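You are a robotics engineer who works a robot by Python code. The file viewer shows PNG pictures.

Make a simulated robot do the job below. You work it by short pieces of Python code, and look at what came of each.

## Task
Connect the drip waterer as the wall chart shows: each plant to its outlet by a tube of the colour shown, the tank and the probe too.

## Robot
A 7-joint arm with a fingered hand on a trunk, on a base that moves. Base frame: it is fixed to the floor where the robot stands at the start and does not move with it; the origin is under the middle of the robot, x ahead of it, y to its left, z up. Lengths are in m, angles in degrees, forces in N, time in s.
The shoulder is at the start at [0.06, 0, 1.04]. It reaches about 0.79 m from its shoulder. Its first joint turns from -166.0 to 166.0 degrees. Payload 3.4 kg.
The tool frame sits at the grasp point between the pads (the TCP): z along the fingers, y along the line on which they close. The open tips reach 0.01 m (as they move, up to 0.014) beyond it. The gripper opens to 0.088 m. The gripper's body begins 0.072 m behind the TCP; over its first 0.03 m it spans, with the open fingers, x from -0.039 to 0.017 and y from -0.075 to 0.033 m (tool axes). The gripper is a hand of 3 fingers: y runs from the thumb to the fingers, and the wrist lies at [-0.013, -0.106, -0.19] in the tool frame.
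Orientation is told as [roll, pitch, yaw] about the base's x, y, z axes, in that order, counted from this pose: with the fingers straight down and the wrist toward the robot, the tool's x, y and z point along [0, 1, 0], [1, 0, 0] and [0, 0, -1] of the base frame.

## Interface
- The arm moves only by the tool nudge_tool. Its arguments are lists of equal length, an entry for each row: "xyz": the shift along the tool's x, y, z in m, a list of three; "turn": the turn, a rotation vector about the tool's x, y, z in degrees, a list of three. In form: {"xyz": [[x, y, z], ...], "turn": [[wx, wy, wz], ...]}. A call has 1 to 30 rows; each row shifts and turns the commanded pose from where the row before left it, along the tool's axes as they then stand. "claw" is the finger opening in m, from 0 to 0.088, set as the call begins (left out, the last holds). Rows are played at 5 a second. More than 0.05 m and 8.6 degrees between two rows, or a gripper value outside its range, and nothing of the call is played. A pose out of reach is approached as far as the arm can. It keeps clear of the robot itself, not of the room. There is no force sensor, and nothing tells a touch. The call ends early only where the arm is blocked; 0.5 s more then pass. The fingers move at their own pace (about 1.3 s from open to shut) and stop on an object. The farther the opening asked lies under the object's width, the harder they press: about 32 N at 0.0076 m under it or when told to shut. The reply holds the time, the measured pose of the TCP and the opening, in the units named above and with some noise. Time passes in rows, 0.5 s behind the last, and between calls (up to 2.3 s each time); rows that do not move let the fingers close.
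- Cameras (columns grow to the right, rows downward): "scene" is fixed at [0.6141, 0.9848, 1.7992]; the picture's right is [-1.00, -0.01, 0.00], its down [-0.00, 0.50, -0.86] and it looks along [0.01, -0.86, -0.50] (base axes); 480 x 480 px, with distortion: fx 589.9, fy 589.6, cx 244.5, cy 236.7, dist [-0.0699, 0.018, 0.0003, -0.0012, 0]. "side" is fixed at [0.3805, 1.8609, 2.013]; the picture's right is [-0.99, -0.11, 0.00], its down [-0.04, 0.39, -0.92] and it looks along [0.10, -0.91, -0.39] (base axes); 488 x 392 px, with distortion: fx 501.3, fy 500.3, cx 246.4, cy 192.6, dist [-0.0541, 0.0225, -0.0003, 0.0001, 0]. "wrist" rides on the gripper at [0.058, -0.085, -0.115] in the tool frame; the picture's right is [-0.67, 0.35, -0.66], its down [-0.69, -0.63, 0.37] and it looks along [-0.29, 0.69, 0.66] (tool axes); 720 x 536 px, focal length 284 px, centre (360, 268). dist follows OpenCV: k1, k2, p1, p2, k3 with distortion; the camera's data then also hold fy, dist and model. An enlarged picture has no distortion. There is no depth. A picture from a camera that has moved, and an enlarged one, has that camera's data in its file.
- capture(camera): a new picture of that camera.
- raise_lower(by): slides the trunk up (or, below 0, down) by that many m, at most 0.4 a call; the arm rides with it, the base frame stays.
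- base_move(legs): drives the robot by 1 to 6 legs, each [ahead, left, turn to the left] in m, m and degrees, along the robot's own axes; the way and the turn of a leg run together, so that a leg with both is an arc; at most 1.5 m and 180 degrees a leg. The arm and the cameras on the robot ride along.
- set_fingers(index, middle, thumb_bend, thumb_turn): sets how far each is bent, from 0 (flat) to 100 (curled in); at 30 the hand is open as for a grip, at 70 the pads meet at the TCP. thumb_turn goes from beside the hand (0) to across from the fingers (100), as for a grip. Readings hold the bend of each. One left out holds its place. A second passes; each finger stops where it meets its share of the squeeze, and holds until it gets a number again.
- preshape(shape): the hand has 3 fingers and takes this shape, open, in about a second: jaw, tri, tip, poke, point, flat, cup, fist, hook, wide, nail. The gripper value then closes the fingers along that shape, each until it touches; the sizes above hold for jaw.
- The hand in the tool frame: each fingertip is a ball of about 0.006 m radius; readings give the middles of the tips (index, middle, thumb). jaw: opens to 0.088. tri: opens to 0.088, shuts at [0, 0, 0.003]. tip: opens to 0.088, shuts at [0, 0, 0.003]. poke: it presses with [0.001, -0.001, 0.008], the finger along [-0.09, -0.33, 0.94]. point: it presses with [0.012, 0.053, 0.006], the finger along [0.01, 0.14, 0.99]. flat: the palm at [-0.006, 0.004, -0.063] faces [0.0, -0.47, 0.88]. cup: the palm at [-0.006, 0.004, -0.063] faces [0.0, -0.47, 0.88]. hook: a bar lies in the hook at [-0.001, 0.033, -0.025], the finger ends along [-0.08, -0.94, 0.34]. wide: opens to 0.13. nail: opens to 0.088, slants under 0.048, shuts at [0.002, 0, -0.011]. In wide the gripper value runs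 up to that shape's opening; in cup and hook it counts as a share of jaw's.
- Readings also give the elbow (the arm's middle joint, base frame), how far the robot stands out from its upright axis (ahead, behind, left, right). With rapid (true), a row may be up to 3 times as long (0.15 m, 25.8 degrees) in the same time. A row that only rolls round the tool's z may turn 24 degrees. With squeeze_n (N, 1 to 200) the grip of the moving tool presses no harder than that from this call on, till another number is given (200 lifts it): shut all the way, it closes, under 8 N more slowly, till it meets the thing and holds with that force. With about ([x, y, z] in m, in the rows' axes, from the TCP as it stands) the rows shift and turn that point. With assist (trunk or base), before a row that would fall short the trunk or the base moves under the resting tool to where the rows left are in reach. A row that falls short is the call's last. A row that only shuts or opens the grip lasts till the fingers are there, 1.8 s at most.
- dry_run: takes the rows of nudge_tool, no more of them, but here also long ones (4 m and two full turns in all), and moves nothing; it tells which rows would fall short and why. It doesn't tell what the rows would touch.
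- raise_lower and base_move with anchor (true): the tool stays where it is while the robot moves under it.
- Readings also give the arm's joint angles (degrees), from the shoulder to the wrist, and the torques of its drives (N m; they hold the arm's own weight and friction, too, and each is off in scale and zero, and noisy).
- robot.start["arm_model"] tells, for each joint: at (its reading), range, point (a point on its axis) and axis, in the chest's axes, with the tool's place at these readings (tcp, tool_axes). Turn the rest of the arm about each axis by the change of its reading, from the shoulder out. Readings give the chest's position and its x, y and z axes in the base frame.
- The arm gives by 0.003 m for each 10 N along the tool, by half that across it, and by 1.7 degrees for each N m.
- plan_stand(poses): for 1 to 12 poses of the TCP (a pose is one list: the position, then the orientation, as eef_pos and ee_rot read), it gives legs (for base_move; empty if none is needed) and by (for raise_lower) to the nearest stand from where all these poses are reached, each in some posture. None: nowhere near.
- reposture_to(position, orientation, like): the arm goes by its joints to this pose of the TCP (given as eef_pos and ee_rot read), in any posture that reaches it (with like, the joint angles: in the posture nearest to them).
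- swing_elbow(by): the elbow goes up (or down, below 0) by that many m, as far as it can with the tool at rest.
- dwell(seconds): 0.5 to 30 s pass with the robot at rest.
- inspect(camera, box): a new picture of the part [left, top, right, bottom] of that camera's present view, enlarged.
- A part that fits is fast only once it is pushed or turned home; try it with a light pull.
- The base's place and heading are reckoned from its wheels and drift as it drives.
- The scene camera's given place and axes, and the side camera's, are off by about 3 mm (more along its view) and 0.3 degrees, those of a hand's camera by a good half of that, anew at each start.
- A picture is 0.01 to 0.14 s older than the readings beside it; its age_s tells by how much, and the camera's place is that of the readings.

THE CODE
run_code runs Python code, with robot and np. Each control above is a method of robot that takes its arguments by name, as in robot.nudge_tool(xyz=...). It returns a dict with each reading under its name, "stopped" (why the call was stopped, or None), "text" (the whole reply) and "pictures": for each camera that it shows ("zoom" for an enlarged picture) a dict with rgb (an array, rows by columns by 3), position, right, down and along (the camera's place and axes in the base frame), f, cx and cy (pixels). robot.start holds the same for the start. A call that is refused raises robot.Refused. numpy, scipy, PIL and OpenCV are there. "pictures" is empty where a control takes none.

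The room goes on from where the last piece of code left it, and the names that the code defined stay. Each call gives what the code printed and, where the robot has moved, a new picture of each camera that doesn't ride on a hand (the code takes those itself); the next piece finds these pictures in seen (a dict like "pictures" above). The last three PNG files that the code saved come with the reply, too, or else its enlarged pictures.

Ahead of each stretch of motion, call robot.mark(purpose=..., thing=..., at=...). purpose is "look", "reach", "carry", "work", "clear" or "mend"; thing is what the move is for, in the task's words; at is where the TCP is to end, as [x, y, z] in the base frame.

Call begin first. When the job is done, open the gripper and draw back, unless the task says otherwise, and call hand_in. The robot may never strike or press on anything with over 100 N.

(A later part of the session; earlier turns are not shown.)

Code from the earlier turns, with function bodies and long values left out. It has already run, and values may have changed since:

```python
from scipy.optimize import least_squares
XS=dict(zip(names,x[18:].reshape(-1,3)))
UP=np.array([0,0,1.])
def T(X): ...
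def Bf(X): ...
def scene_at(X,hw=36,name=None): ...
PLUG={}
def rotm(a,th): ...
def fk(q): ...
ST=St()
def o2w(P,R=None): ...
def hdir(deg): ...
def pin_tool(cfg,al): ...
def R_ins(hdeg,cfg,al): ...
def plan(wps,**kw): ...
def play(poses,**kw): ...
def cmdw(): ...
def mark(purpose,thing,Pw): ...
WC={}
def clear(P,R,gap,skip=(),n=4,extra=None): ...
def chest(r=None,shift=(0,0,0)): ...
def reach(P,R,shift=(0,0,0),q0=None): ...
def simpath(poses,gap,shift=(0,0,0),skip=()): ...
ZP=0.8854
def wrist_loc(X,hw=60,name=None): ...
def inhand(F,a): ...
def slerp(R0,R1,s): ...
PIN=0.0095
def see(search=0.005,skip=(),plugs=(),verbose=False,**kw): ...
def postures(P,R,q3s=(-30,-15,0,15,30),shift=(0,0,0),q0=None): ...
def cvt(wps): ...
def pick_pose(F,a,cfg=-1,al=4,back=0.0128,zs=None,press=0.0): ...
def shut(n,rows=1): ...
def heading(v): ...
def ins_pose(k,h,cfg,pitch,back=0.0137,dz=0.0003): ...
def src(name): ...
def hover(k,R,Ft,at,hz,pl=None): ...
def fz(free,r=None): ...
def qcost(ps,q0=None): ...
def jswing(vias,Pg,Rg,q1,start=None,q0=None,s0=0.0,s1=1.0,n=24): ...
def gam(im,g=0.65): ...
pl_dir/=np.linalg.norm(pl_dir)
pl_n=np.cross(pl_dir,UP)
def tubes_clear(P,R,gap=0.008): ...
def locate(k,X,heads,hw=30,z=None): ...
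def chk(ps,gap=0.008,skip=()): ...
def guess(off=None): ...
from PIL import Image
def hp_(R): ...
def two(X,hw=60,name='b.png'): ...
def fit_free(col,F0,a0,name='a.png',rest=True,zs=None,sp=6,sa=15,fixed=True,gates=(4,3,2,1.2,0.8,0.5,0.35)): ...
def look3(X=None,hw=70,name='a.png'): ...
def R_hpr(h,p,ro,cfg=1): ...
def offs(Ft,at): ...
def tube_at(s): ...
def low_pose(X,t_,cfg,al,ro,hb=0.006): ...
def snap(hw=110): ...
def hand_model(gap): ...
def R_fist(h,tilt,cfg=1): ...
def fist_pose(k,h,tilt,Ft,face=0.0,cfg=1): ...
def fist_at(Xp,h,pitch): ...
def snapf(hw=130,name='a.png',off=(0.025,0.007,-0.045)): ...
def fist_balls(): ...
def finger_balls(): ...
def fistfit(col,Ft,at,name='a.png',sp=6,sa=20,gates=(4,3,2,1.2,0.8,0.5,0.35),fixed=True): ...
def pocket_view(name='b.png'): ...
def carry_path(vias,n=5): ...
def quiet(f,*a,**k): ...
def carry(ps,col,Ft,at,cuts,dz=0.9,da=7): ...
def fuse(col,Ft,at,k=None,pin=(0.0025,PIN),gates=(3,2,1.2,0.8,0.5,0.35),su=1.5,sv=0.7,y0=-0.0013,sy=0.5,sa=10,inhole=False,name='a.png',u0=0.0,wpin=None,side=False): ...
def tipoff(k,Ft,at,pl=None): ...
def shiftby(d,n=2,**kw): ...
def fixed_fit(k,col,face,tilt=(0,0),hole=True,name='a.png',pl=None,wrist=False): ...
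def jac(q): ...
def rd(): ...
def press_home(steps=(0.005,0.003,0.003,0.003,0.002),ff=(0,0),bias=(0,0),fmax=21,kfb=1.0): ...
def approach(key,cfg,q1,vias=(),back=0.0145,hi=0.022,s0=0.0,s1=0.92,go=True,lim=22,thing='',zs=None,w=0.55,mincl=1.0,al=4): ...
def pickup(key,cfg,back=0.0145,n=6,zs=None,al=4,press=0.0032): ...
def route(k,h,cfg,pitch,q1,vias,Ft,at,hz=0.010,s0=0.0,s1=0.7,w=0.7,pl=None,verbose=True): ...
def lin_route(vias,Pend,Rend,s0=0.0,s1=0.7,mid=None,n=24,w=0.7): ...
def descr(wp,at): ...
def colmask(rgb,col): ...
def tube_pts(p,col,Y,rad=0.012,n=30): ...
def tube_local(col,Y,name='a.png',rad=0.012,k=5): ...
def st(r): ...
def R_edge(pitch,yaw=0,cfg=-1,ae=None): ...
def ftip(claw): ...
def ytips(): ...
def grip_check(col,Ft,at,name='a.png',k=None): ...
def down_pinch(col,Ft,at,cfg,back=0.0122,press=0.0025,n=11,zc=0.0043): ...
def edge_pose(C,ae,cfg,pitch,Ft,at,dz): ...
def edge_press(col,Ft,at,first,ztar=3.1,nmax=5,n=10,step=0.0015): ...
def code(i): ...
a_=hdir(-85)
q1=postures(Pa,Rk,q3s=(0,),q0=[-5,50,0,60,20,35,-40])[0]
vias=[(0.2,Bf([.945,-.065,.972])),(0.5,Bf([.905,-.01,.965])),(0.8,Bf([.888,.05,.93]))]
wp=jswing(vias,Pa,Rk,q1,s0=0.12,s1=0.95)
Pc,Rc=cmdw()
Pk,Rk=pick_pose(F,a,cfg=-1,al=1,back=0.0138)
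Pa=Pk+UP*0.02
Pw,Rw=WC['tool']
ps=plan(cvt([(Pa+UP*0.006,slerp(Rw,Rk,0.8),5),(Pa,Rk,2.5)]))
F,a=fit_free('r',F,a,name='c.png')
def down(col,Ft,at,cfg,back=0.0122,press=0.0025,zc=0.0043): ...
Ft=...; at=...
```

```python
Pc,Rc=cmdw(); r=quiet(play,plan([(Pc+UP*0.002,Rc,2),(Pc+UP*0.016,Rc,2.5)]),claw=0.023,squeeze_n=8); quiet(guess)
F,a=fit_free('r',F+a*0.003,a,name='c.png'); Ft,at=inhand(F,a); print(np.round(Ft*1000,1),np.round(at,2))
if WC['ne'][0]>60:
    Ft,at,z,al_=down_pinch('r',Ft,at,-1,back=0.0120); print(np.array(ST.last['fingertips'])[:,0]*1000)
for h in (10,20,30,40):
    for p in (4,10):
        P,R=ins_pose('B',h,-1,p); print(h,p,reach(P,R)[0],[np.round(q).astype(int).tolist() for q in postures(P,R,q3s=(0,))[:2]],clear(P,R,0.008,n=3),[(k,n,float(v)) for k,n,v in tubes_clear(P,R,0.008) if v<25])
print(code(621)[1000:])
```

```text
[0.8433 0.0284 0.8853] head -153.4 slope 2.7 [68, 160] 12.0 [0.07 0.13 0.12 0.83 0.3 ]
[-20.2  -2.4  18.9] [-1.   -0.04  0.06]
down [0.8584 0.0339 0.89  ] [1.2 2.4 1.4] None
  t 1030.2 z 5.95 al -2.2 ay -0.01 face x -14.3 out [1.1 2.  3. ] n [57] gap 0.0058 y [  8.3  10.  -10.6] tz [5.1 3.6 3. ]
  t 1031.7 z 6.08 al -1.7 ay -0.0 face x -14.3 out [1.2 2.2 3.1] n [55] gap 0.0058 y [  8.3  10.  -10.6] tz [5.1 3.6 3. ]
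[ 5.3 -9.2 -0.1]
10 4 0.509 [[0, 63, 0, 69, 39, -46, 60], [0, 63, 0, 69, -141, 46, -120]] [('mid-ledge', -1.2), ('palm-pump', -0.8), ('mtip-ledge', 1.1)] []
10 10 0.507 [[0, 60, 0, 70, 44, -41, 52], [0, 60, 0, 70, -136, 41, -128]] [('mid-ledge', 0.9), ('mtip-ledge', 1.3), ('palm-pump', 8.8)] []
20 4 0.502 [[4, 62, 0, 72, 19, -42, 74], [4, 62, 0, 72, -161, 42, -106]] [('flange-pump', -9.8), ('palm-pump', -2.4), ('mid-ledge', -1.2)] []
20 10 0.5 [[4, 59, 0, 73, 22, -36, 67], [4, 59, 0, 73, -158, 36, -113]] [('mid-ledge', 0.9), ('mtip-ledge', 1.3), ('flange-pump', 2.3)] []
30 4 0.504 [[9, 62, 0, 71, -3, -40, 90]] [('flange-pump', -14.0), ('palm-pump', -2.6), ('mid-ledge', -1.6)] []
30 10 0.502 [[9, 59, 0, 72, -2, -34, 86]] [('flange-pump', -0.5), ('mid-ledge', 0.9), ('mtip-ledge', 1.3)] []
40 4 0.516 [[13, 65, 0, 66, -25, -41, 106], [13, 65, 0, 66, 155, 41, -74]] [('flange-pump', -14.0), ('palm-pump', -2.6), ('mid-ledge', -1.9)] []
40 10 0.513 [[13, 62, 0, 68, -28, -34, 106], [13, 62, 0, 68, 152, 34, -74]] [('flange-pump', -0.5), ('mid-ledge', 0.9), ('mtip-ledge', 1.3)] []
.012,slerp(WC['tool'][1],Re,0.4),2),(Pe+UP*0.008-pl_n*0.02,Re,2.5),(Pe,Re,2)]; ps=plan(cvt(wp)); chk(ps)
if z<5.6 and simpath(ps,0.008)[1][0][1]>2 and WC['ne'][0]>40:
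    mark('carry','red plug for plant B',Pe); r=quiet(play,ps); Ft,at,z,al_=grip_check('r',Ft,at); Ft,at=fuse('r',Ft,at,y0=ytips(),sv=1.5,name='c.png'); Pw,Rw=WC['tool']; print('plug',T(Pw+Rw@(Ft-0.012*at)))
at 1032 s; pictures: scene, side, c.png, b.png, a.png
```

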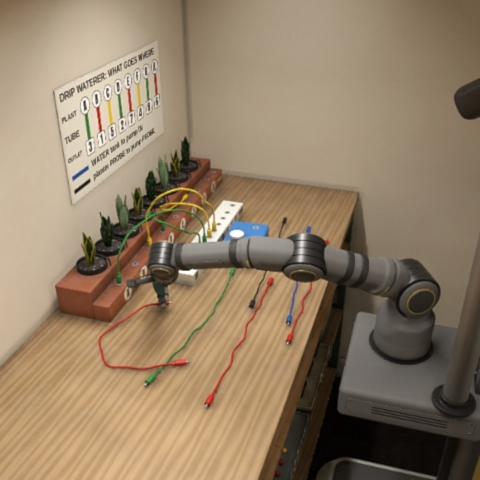

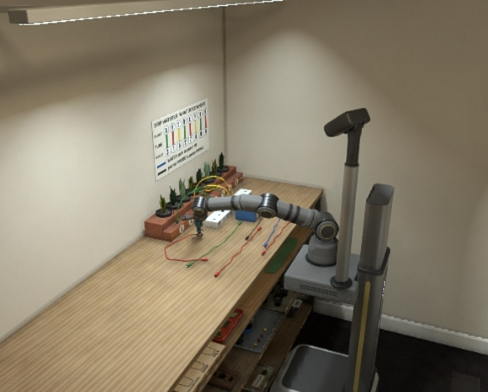

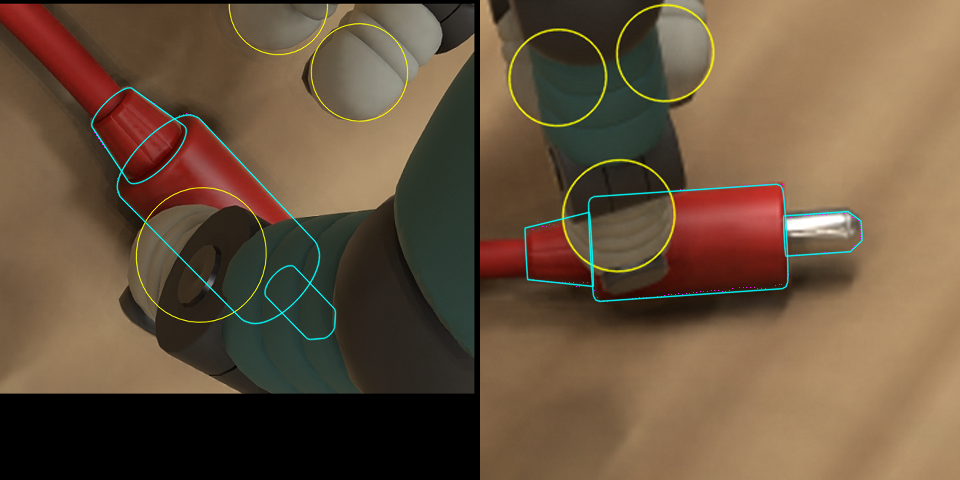

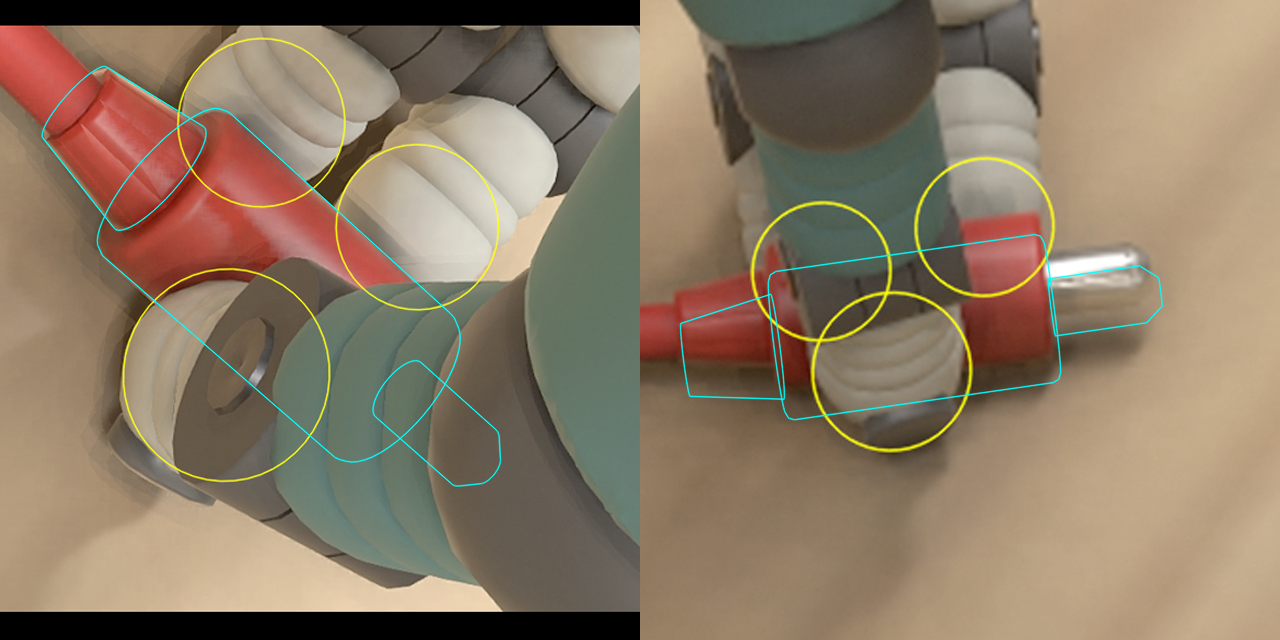

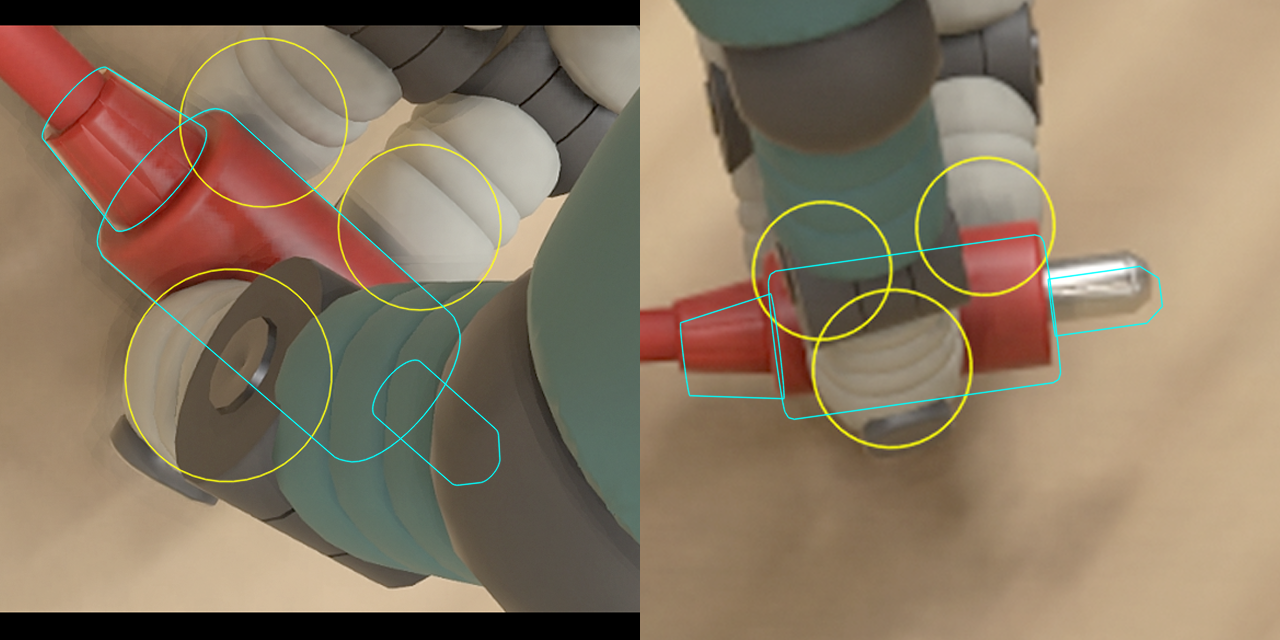

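```python
def outs(Ft,at):
    tp=np.array(ST.last['fingertips']); e=np.cross(at,[0,1,0.]); e/=np.linalg.norm(e); e*=np.sign(e[2]); o=(Ft-tp)@e*1000; return ((o[0]+o[1])/2+o[2])/2
def edge_seat(col,Ft,at,C,otar=0.7,n=11,nmax=5,u0=0.0):
    Ft,at,z,al_=grip_check(col,Ft,at); Ft2,at2=quiet(fuse,col,Ft,at,y0=ytips(),sv=1.5,name='c.png',u0=u0); Pw,Rw=WC['tool']; e=C-(Pw+Rw@(Ft2-0.012*at2)); a=Rw@at2; e-=a*(e@a); print('  to edge',np.round(T(e)*1000,1),WC['ne'])
    if np.linalg.norm(e)>0.012 or WC['ne'][0]<35: print('NOT PRESSED'); return Ft,at
    Pc,Rc=cmdw(); quiet(play,plan([(Pc+e+UP*0.002,Rc,1.5),(Pc+e-UP*0.0015,Rc,1.5)])); shiftby(-UP*0.002,1.5,claw=0.0,squeeze_n=4); tot=0.0035
    for i in range(nmax):
        Ft,at,z,al_=grip_check(col,Ft,at,name='b.png'); o=outs(Ft,at)
        if o<=otar or WC['ne'][0]<35: break
        s=0.0012 if o>1.5 else 0.0007; shiftby(-UP*s,1); tot+=s
    print('  pressed',round(tot,4),rd()); shiftby(UP*max(0,tot-0.003),1,claw=0.0,squeeze_n=7); shiftby(UP*0.012,2.5,claw=0.0,squeeze_n=n); Ft,at,z,al_=grip_check(col,Ft,at); print('  mean out',round(outs(Ft,at),2)); return Ft,at
Ce=Bf([.9630,.075,.9365]); Pe,Re=edge_pose(Ce,-pl_dir,-1,77,Ft,at,0.005); Pw,Rw=WC['tool']
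wp=[(Pw+UP*0.022+Bf([.02,.012,0]),slerp(Rw,Re,0.4),4),(Pe+UP*0.008-pl_n*0.03,slerp(Rw,Re,0.9),5),(Pe,Re,3)]; ps=plan(cvt(wp)); chk(ps)
if simpath(ps,0.008)[1][0][1]>2:
    mark('carry','red plug for plant B',Pe); r=quiet(play,ps); Ft,at=edge_seat('r',Ft,at,Ce); two(Bf([.9,.12,.92]),60,'c.png')
```

```text
qcost (np.float64(7.968516285851486), np.float64(237.22334139709912), np.float64(24.554952463201904), 3.866580949097935e-05, [-9, 58, -4, 46, -6, 26, 12])
sim (14, [('mid-pots', 4.3), ('ttip-ledge', 7.7), ('mid-box', 9.6), ('mtip-ledge', 11.3), ('itip-ledge', 12.5)], [-9, 58, -4, 46, -6, 26, 12], 0.0)
tubes {'g3': ('mid', 34.9), 'y2': ('mid', 256.9), 'y1': ('mid', 181.0), 'g1': ('mid', 184.0)}
  t 1035.0 z 6.47 al -2.5 ay -0.02 face x -14.0 out [3.5 3.9 3.5] n [49] gap 0.0063 y [  8.4   9.6 -10.6] tz [3.3 2.2 3. ]
  to edge [ 0.7 -0.1 -6.4] [48, 27]
  t 1037.3 z 6.48 al -1.7 ay -0.03 face x -14.1 out [2.4 4.1 3.5] n [57] gap 0.0043 y [  9.3   9.6 -11.6] tz [4.2 2.2 3. ]
  t 1038.0 z 6.49 al -1.0 ay -0.02 face x -14.0 out [2.4 4.1 3.5] n [63] gap 0.0043 y [  9.3   9.6 -11.6] tz [4.2 2.2 3. ]
  t 1038.7 z 6.15 al -1.1 ay -0.02 face x -14.0 out [2.1 3.8 3.2] n [59] gap 0.0043 y [  9.3   9.6 -11.6] tz [4.2 2.2 3. ]
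  t 1039.4 z 5.57 al -0.8 ay -0.01 face x -14.0 out [1.4 1.9 2.6] n [61] gap 0.005 y [  9.3   9.4 -11.6] tz [4.2 3.6 3. ]
  t 1040.5 z 2.71 al 0.1 ay -0.0 face x -13.8 out [-1.5 -0.9 -0.6] n [76] gap 0.0053 y [  9.3   9.4 -10.7] tz [4.2 3.6 3.3]
  pressed 0.0083 [0.9641 0.0762 0.9387]
  t 1042.6 z 2.42 al -0.0 ay 0.02 face x -14.0 out [-1.3 -1.2 -0.4] n [63] gap 0.0067 y [  7.3   9.4 -11. ] tz [3.7 3.6 2.8]
  mean out -0.8
at 1043 s; pictures: scene, side, b.png, a.png, c.png
```

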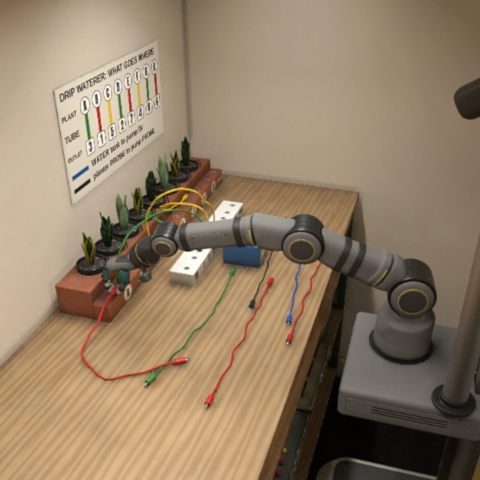

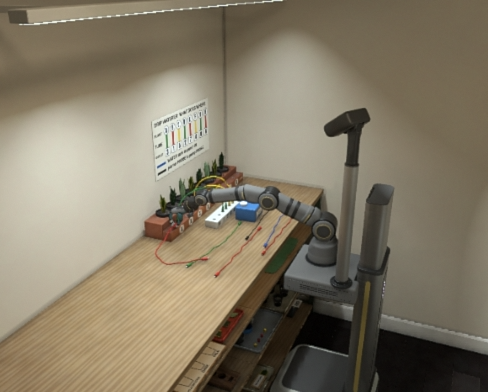

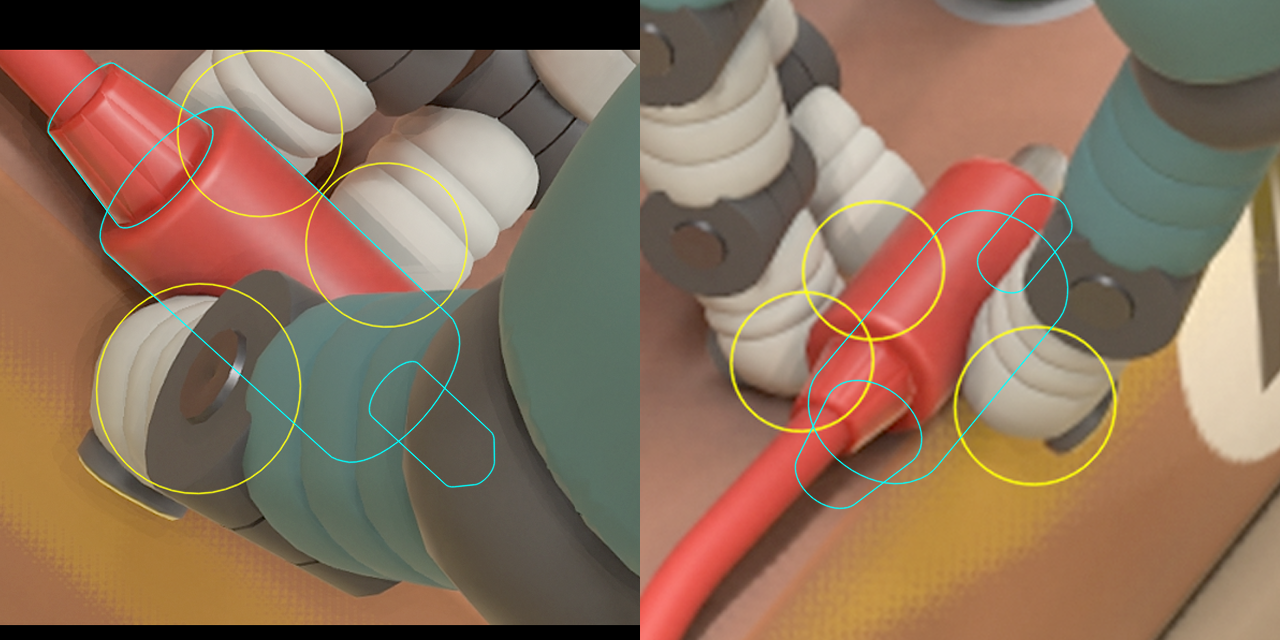

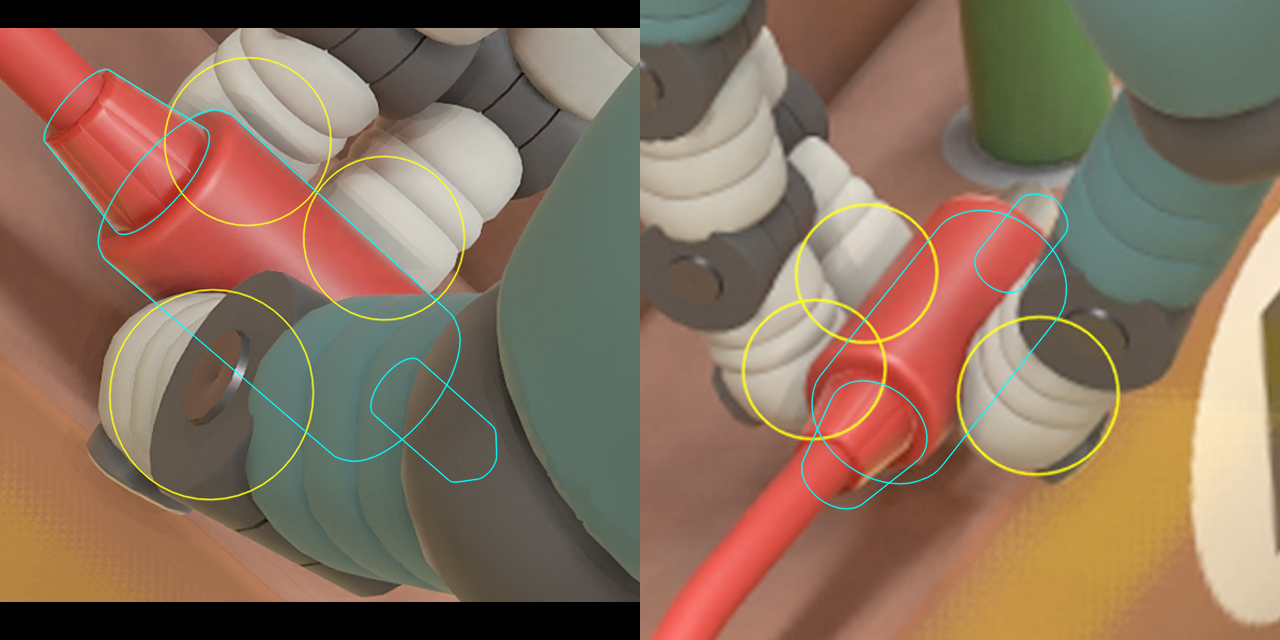

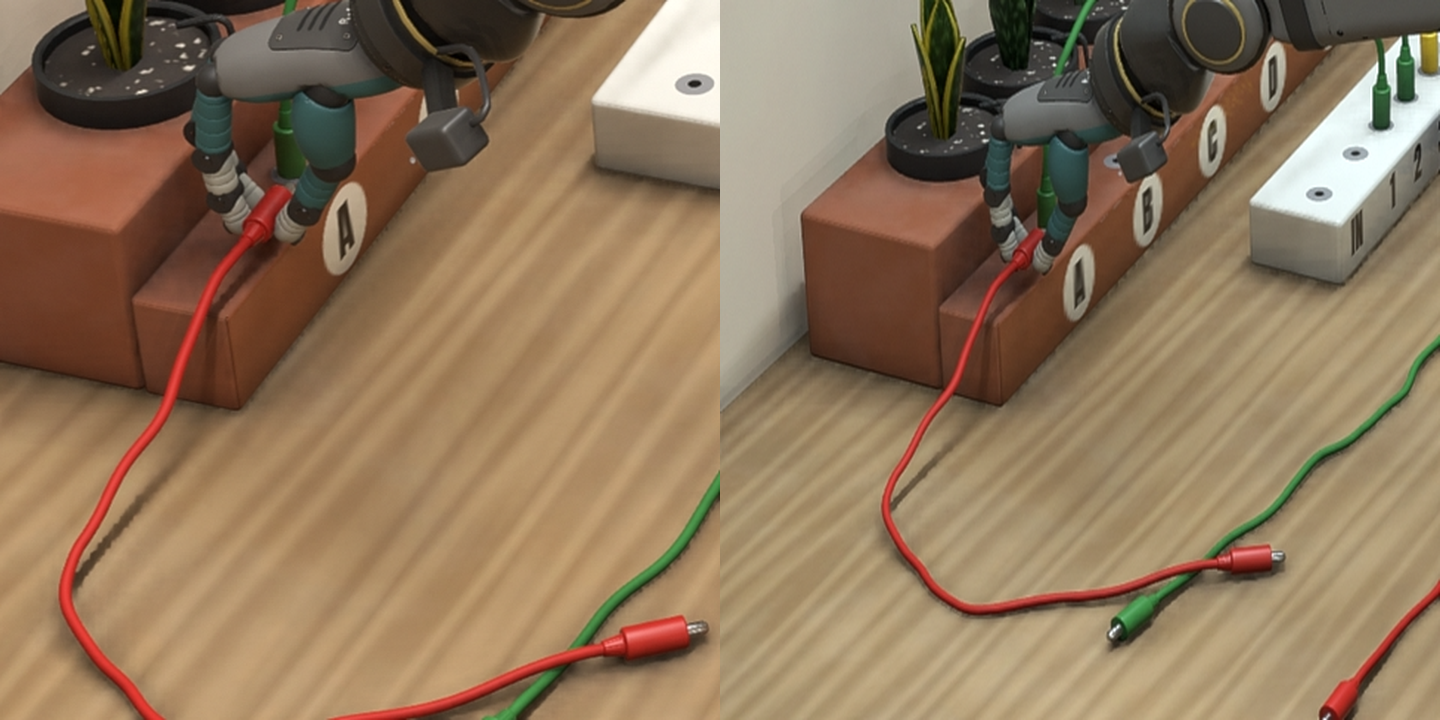

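```python
def jsw(vias,Pg,Rg,q1,tm,n=24):
    """as jswing, with own timing (s0,s1) for joints 3,5,6,7"""
    P0,R0=WC['tool']; c,Rc=chest(); q0=np.array(ST.last['joint angles'],float); q1=np.array(q1,float)
    E0=R0@(Rc@fk(q0)[1]).T; E1=Rg@(Rc@fk(q1)[1]).T; e0=P0-(c+Rc@fk(q0)[0]); e1=Pg-(c+Rc@fk(q1)[0])
    S=[0]+[v[0] for v in vias]+[1]; PP=np.array([P0]+[v[1] for v in vias]+[Pg]); out=[]; q=q0.copy()
    from scipy.interpolate import PchipInterpolator as PI
    pf=PI(S,PP)
    for s in np.linspace(0,1,n+1)[1:]:
        P=pf(s)
        for j,(a,b) in zip((2,4,5,6),tm): q[j]=q0[j]+(q1[j]-q0[j])*np.clip((s-a)/(b-a),0,1)
        def f(x): q[[0,1,3]]=x; return (c+Rc@fk(q)[0]+e0+(e1-e0)*s-P)*100
        so=least_squares(f,q[[0,1,3]].copy()); q[[0,1,3]]=so.x; out.append((P,slerp(E0,E1,s)@Rc@fk(q)[1],q.copy()))
    return out
def yload(wp,at,far,step=2):
    o=[]
    for P,R,_ in wp[step-1::step]:
        v=far-P; v[2]=0; v/=np.linalg.norm(v); a=R@at; m=np.cross(-a,v*0.9-UP*0.44); sl=np.degrees(np.arcsin(-a[2])); ang=np.degrees(np.arccos(-a@(v*0.9-UP*0.44))); m=m/np.linalg.norm(m)*np.sin(np.radians(ang/2)); pull=np.cross(m,-a)@R
        o.append((round(heading(a)),round(sl),round(pull[2],2),round(pull[1],2)))
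    print('plug head, slope, pull out, pull y',[tuple(float(x) for x in q) for q in o])
quiet(guess); Rend=R_ins(16,-1,5); Pend=hover('B',Rend,Ft,at,0.008); q1=postures(Pend,Rend,q3s=(0,))[0]; print(np.round(q1),clear(Pend-UP*0.012,Rend,0.008,n=3))
vias=[(0.2,Bf([.925,.07,.972])),(0.45,Bf([.895,.02,.988])),(0.7,Bf([.91,-.05,.985])),(0.9,Bf([.965,-.073,.972]))]
wp=jsw(vias,Pend,Rend,q1,[(0,1),(0.25,0.85),(0.0,0.45),(0.25,0.85)]); yload(wp,at,Bf([.82,.27,ZP])); ps=plan(cvt([(P,R,0.55) for P,R,_ in wp])); chk(ps)
cam=np.asarray(scene_at(Pend,10)['position']); an=[]
for Po,Ro in ps:
    P,R=o2w(Po,Ro); v=cam-P; v/=np.linalg.norm(v); an.append(np.degrees(np.arccos(-(R@at)@v)))
print(np.round(an)); i1=int(np.argmin(an))+1
if qcost(ps)[0]<20 and simpath(ps,0.008)[1][0][1]>2 and qcost(ps)[3]<0.001:
    mark('carry','red plug for plant B',Pend); Ft,at=carry(ps[:i1],'r',Ft,at,[]); rest=ps[i1:]; Pw,Rw=WC['tool']; two(Pw,10,'b.png'); print(np.round(Rw.T@np.array([scene_at(Pw,10)[k] for k in('right','down','along')]).T,2))
```

```text
[  2.  60.   0.  71.  29. -41.  66.] [('flange-pump', 1.5), ('mid-ledge', 2.6), ('palm-pump', 3.3)]
plug head, slope, pull out, pull y [(-87.0, 1.0, 0.16, -0.3), (-87.0, 2.0, 0.15, -0.29), (-86.0, 4.0, 0.14, -0.27), (-91.0, 15.0, 0.18, -0.35), (-95.0, 27.0, 0.19, -0.44), (-100.0, 38.0, 0.19, -0.53), (-107.0, 48.0, 0.19, -0.61), (-116.0, 59.0, 0.18, -0.7), (-128.0, 69.0, 0.13, -0.77), (-149.0, 80.0, 0.02, -0.84), (-153.0, 84.0, -0.06, -0.84), (-148.0, 85.0, -0.1, -0.84)]
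qcost (np.float64(12.60706710505118), np.float64(332.0363481233368), np.float64(2.1564943442632054), 9.158019296909706e-05, [9, 61, 10, 71, 25, -43, 59])
sim (20, [('itip-box', 9.6), ('flange-pump', 9.9), ('itip-pots', 10.1), ('mtip-box', 10.1), ('mid-pots', 10.9)], [9, 61, 10, 71, 25, -43, 59], 0.0001)
tubes {'g3': ('mid', 35.6), 'y2': ('index', 130.1), 'y1': ('mid', 39.6), 'g1': ('index', 54.8)}
[44. 42. 41. 39. 36. 34. 31. 30. 29. 30. 33. 37. 42. 46. 51. 55. 58. 59. 58. 58.]
  t 1042.6 z 2.37 al 0.3 ay 0.03 face x -14.0 out [-1.4 -1.2 -0.4] n [65] gap 0.0067 y [  7.3   9.4 -11. ] tz [3.7 3.6 2.8]
  t 1045.0 z 2.18 al -0.2 ay 0.02 face x -13.6 out [-1.5 -0.6 -0.6] n [68] gap 0.0067 y [  7.3   8.9 -10.7] tz [3.7 2.7 2.8]
t 1045.0 stopped None TCP(dtz) [0.8976 0.0204 0.9905] off cmd mm [1.3 1.1 1.7] deg [ 0.3 -0.1 -0.3] gap 0.0067
  q [-0.1, 34.4, 1.1, 102.1, 5.7, -38.8, 26.8] tq [0.43, -9.82, 0.6, -6.19, -0.11, -1.02, 0.13] elbow [ 0.4457 -0.0037  1.2404] tips [[0.0049, 0.0073, 0.0037], [-0.0092, 0.0089, 0.0027], [-0.0009, -0.0107, 0.0028]] [67.0, 67.0, 66.0, 100.0]
[[-0.35 -0.05 -0.93]
 [-0.51 -0.82  0.24]
 [-0.78  0.56  0.27]]
at 1045 s; pictures: scene, side, a.png, b.png
```

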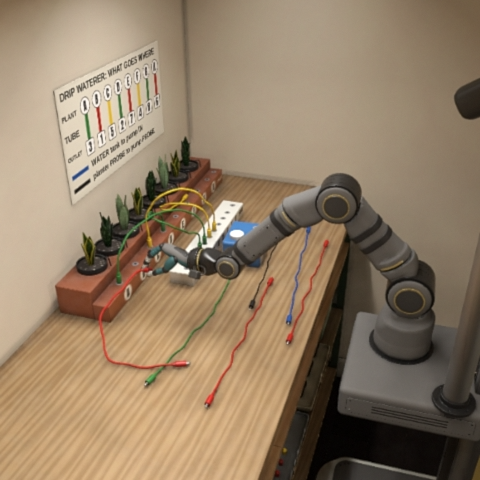

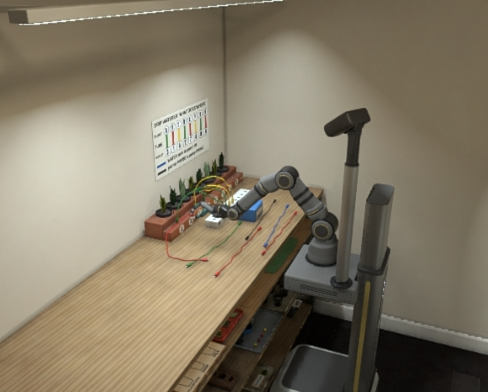

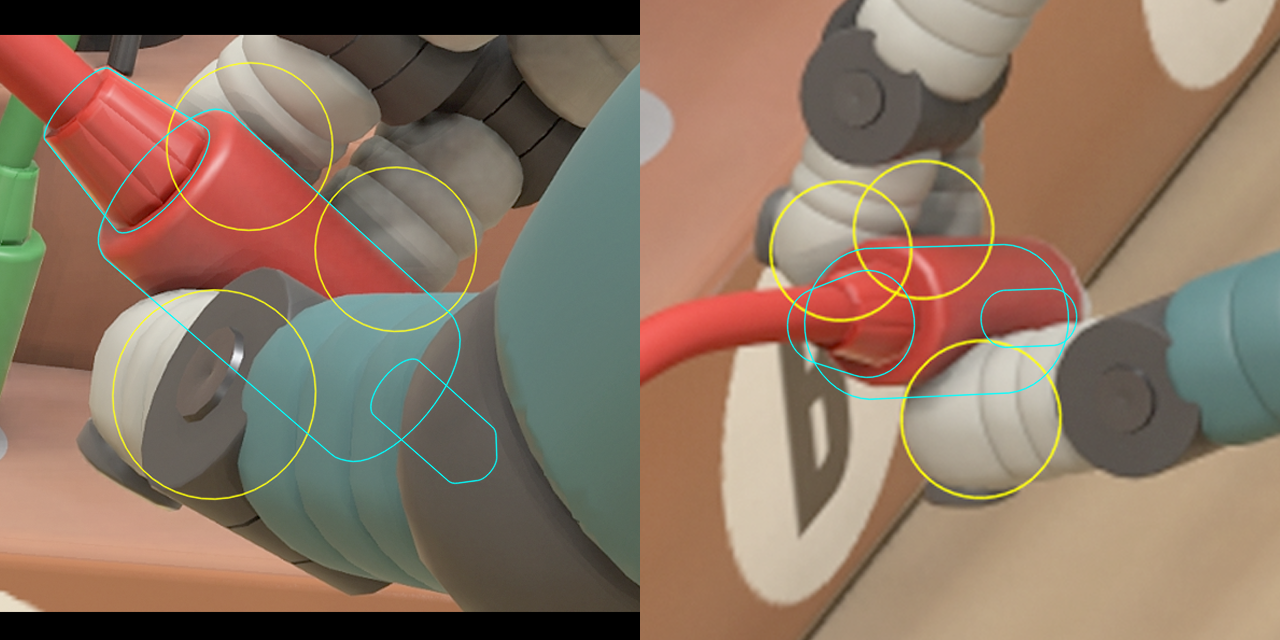

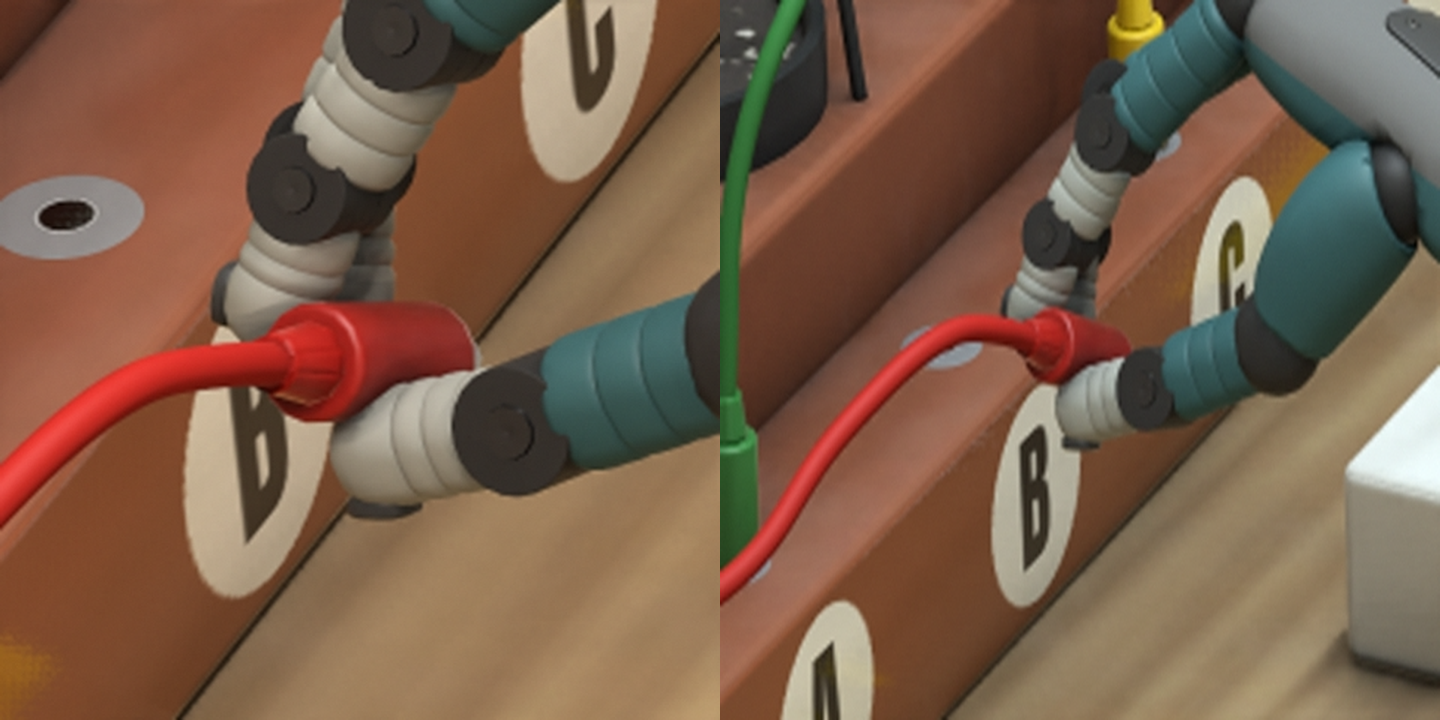

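```python
Ft,at=carry(rest,'r',Ft,at,[4,8],dz=0.7,da=6)
if not WC['rest']:
    quiet(see); print('tool-cmd',np.round(T(WC['tool'][0]-cmdw()[0])*1000,1),len(WC['obs'])); Ft,at=fuse('r',Ft,at,k='B',y0=ytips(),gates=(2,1.2,0.8,0.5,0.35)); e=tipoff('B',Ft,at); print('tip',np.round(T(e)*1000,2),np.round(T(WC['tool'][1]@at),3))
two(XS['B']+UP*0.025,18,'b.png'); print(src('upright')); print(src('fz'))
```

```text
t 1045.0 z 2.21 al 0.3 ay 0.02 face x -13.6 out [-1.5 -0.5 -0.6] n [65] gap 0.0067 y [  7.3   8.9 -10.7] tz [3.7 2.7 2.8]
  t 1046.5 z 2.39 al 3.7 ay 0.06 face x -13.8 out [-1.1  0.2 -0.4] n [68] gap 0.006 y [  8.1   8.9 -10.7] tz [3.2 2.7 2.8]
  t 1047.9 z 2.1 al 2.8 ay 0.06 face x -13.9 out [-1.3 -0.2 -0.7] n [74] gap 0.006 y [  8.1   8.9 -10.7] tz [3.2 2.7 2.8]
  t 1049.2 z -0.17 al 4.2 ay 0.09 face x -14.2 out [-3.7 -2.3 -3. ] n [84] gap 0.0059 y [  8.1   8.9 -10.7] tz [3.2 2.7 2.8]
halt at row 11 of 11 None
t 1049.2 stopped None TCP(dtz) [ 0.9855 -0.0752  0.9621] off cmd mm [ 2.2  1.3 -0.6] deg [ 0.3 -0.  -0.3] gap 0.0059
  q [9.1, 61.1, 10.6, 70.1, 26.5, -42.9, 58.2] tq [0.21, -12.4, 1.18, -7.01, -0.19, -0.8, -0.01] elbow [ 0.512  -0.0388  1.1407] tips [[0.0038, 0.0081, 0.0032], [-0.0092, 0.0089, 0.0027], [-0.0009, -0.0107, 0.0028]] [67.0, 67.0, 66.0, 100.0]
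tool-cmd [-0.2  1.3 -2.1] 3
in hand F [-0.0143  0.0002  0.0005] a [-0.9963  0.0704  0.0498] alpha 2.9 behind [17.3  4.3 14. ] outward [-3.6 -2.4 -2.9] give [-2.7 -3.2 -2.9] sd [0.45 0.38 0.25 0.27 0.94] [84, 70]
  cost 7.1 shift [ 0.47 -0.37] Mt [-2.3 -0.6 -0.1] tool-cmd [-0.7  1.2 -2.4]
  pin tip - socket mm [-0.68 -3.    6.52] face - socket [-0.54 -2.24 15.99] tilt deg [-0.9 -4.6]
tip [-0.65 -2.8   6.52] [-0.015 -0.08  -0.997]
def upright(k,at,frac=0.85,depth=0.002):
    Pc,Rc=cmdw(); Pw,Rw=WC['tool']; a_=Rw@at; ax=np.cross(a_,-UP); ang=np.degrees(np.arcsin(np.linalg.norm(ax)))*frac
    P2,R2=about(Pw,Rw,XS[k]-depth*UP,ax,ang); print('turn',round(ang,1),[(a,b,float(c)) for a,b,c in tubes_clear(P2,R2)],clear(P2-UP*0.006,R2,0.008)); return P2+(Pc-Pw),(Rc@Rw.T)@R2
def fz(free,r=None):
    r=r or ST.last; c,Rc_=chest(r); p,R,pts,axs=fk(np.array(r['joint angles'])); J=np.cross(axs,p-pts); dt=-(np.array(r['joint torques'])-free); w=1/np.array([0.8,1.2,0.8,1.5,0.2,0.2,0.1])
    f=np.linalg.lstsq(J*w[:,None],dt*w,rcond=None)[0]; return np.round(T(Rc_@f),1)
at 1050 s; pictures: scene, side, a.png, b.png
```

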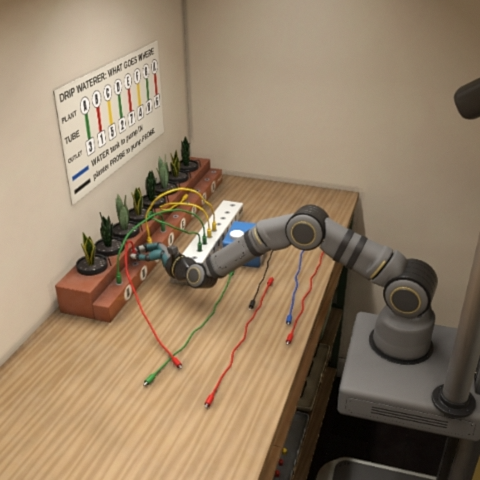

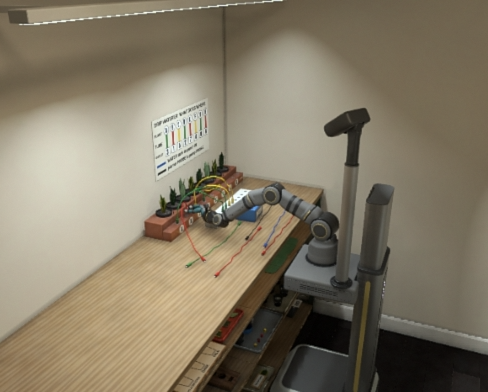

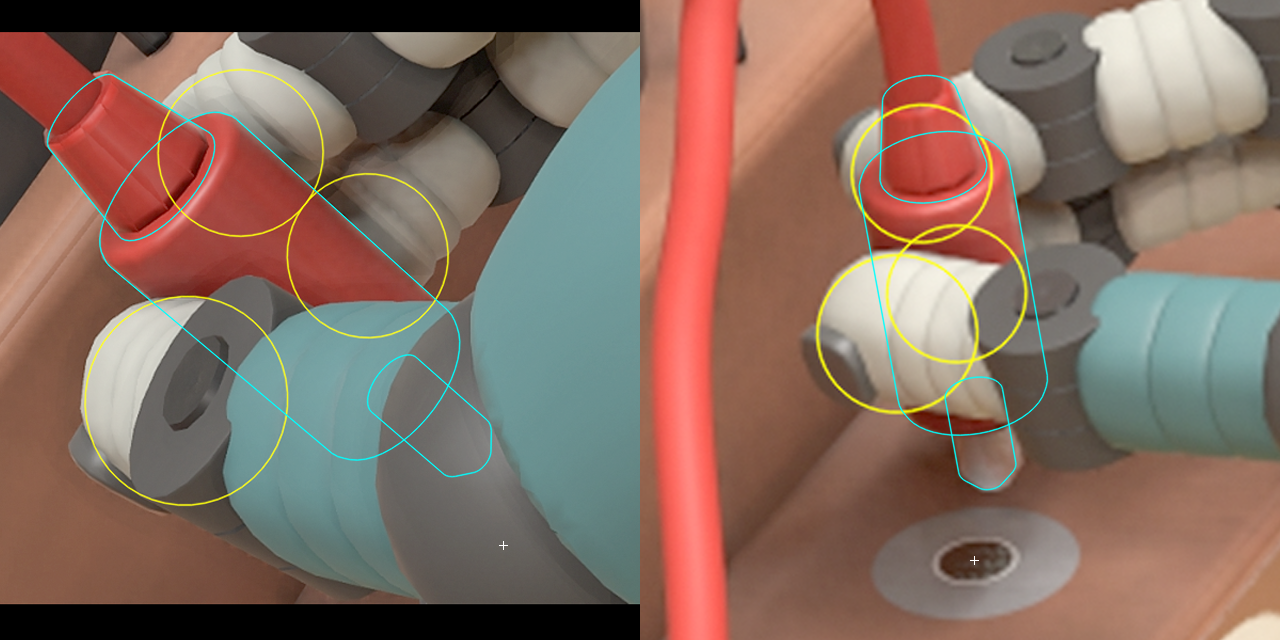

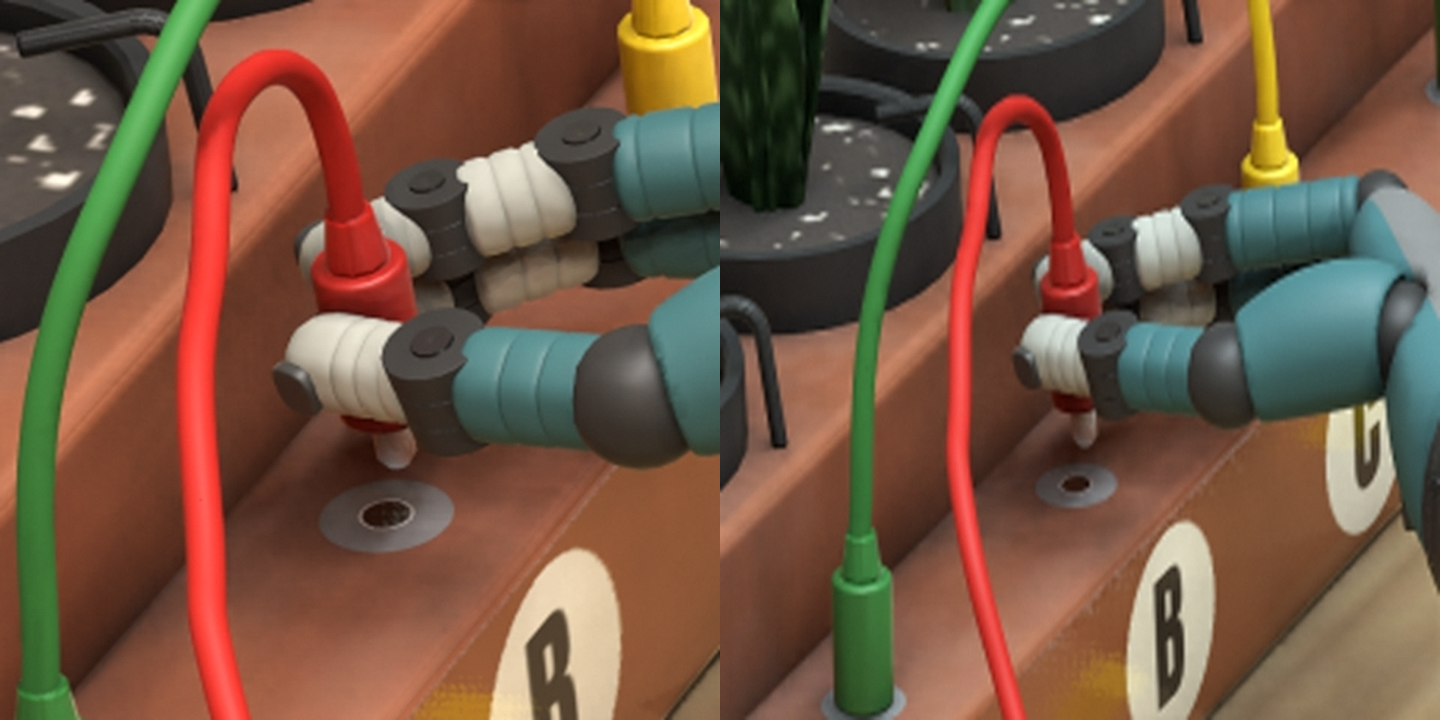

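```python
def look_fit(col,Ft,at,k,inhole=False,u0=0.0,name='a.png',loc=None):
    quiet(loc or see); Ft,at=quiet(fuse,col,Ft,at,k=k,y0=ytips(),gates=(2,1.2,0.8,0.5,0.35),inhole=inhole,u0=u0,name=name); e=tipoff(k,Ft,at); M=Ft-0.012*at
    print('  tip',np.round(T(e)*1000,2),'tilt',np.round(np.degrees(T(WC['tool'][1]@at)[:2]),1),'Mt',np.round(M*1000,1),'al',round(np.degrees(np.arctan2(at[2],abs(at[0]))),1),WC['ne'],round(WC['so'].cost,1),'t-c',np.round(T(WC['tool'][0]-cmdw()[0])*1000,1),'gap',ST.last['finger_gap']); return Ft,at,e
def aim(k,Ft,at,hz,frac=0.8,pl=None):
    """commanded pose that puts the pin tip hz over socket k, plug turned toward upright"""
    Pc,Rc=cmdw(); Pw,Rw=WC['tool']; a_=Rw@at; ax=np.cross(a_,-UP); s=np.linalg.norm(ax); dR=rotm(ax/s,np.arcsin(s)*frac); R2=dR@Rw
    P2=XS[k]+UP*(hz+0.0025)-R2@(Ft+((pl or PIN)-0.0025)*at); return P2+(Pc-Pw),dR@Rc
P2,R2=aim('B',Ft,at,0.0025,0.7); mark('work','red plug into plant B',P2-UP*0.012)
r=quiet(play,plan([(P2,R2,3)])); free=np.array(r['joint torques']); Ft,at,e=look_fit('r',Ft,at,'B')
if np.linalg.norm(e[:2])<0.002 and WC['ne'][0]>50:
    Pc,Rc=cmdw(); r=quiet(play,plan([(Pc-e+UP*0.0008,Rc,1.5),(Pc-e-UP*0.0025,Rc,2)])); print(fz(free)); Ft,at,e=look_fit('r',Ft,at,'B'); two(XS['B']+UP*0.012,10,'b.png')
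```

```text
tip [-1.13  0.23  3.61] tilt [-0.3 -1.4] Mt [-2.4 -0.4 -0. ] al 2.8 [81, 61] 6.4 t-c [-2.   1.7 -1.2] gap 0.0072
[-1.   0.2  0.6]
  tip [ 1.6   0.07 -3.18] tilt [-0.4 -1. ] Mt [-3.1 -0.3  0.1] al 2.7 [0, 2] 0.0 t-c [-0.4  1.7 -1.2] gap 0.0001
at 1054 s; pictures: scene, side, a.png, b.png
```

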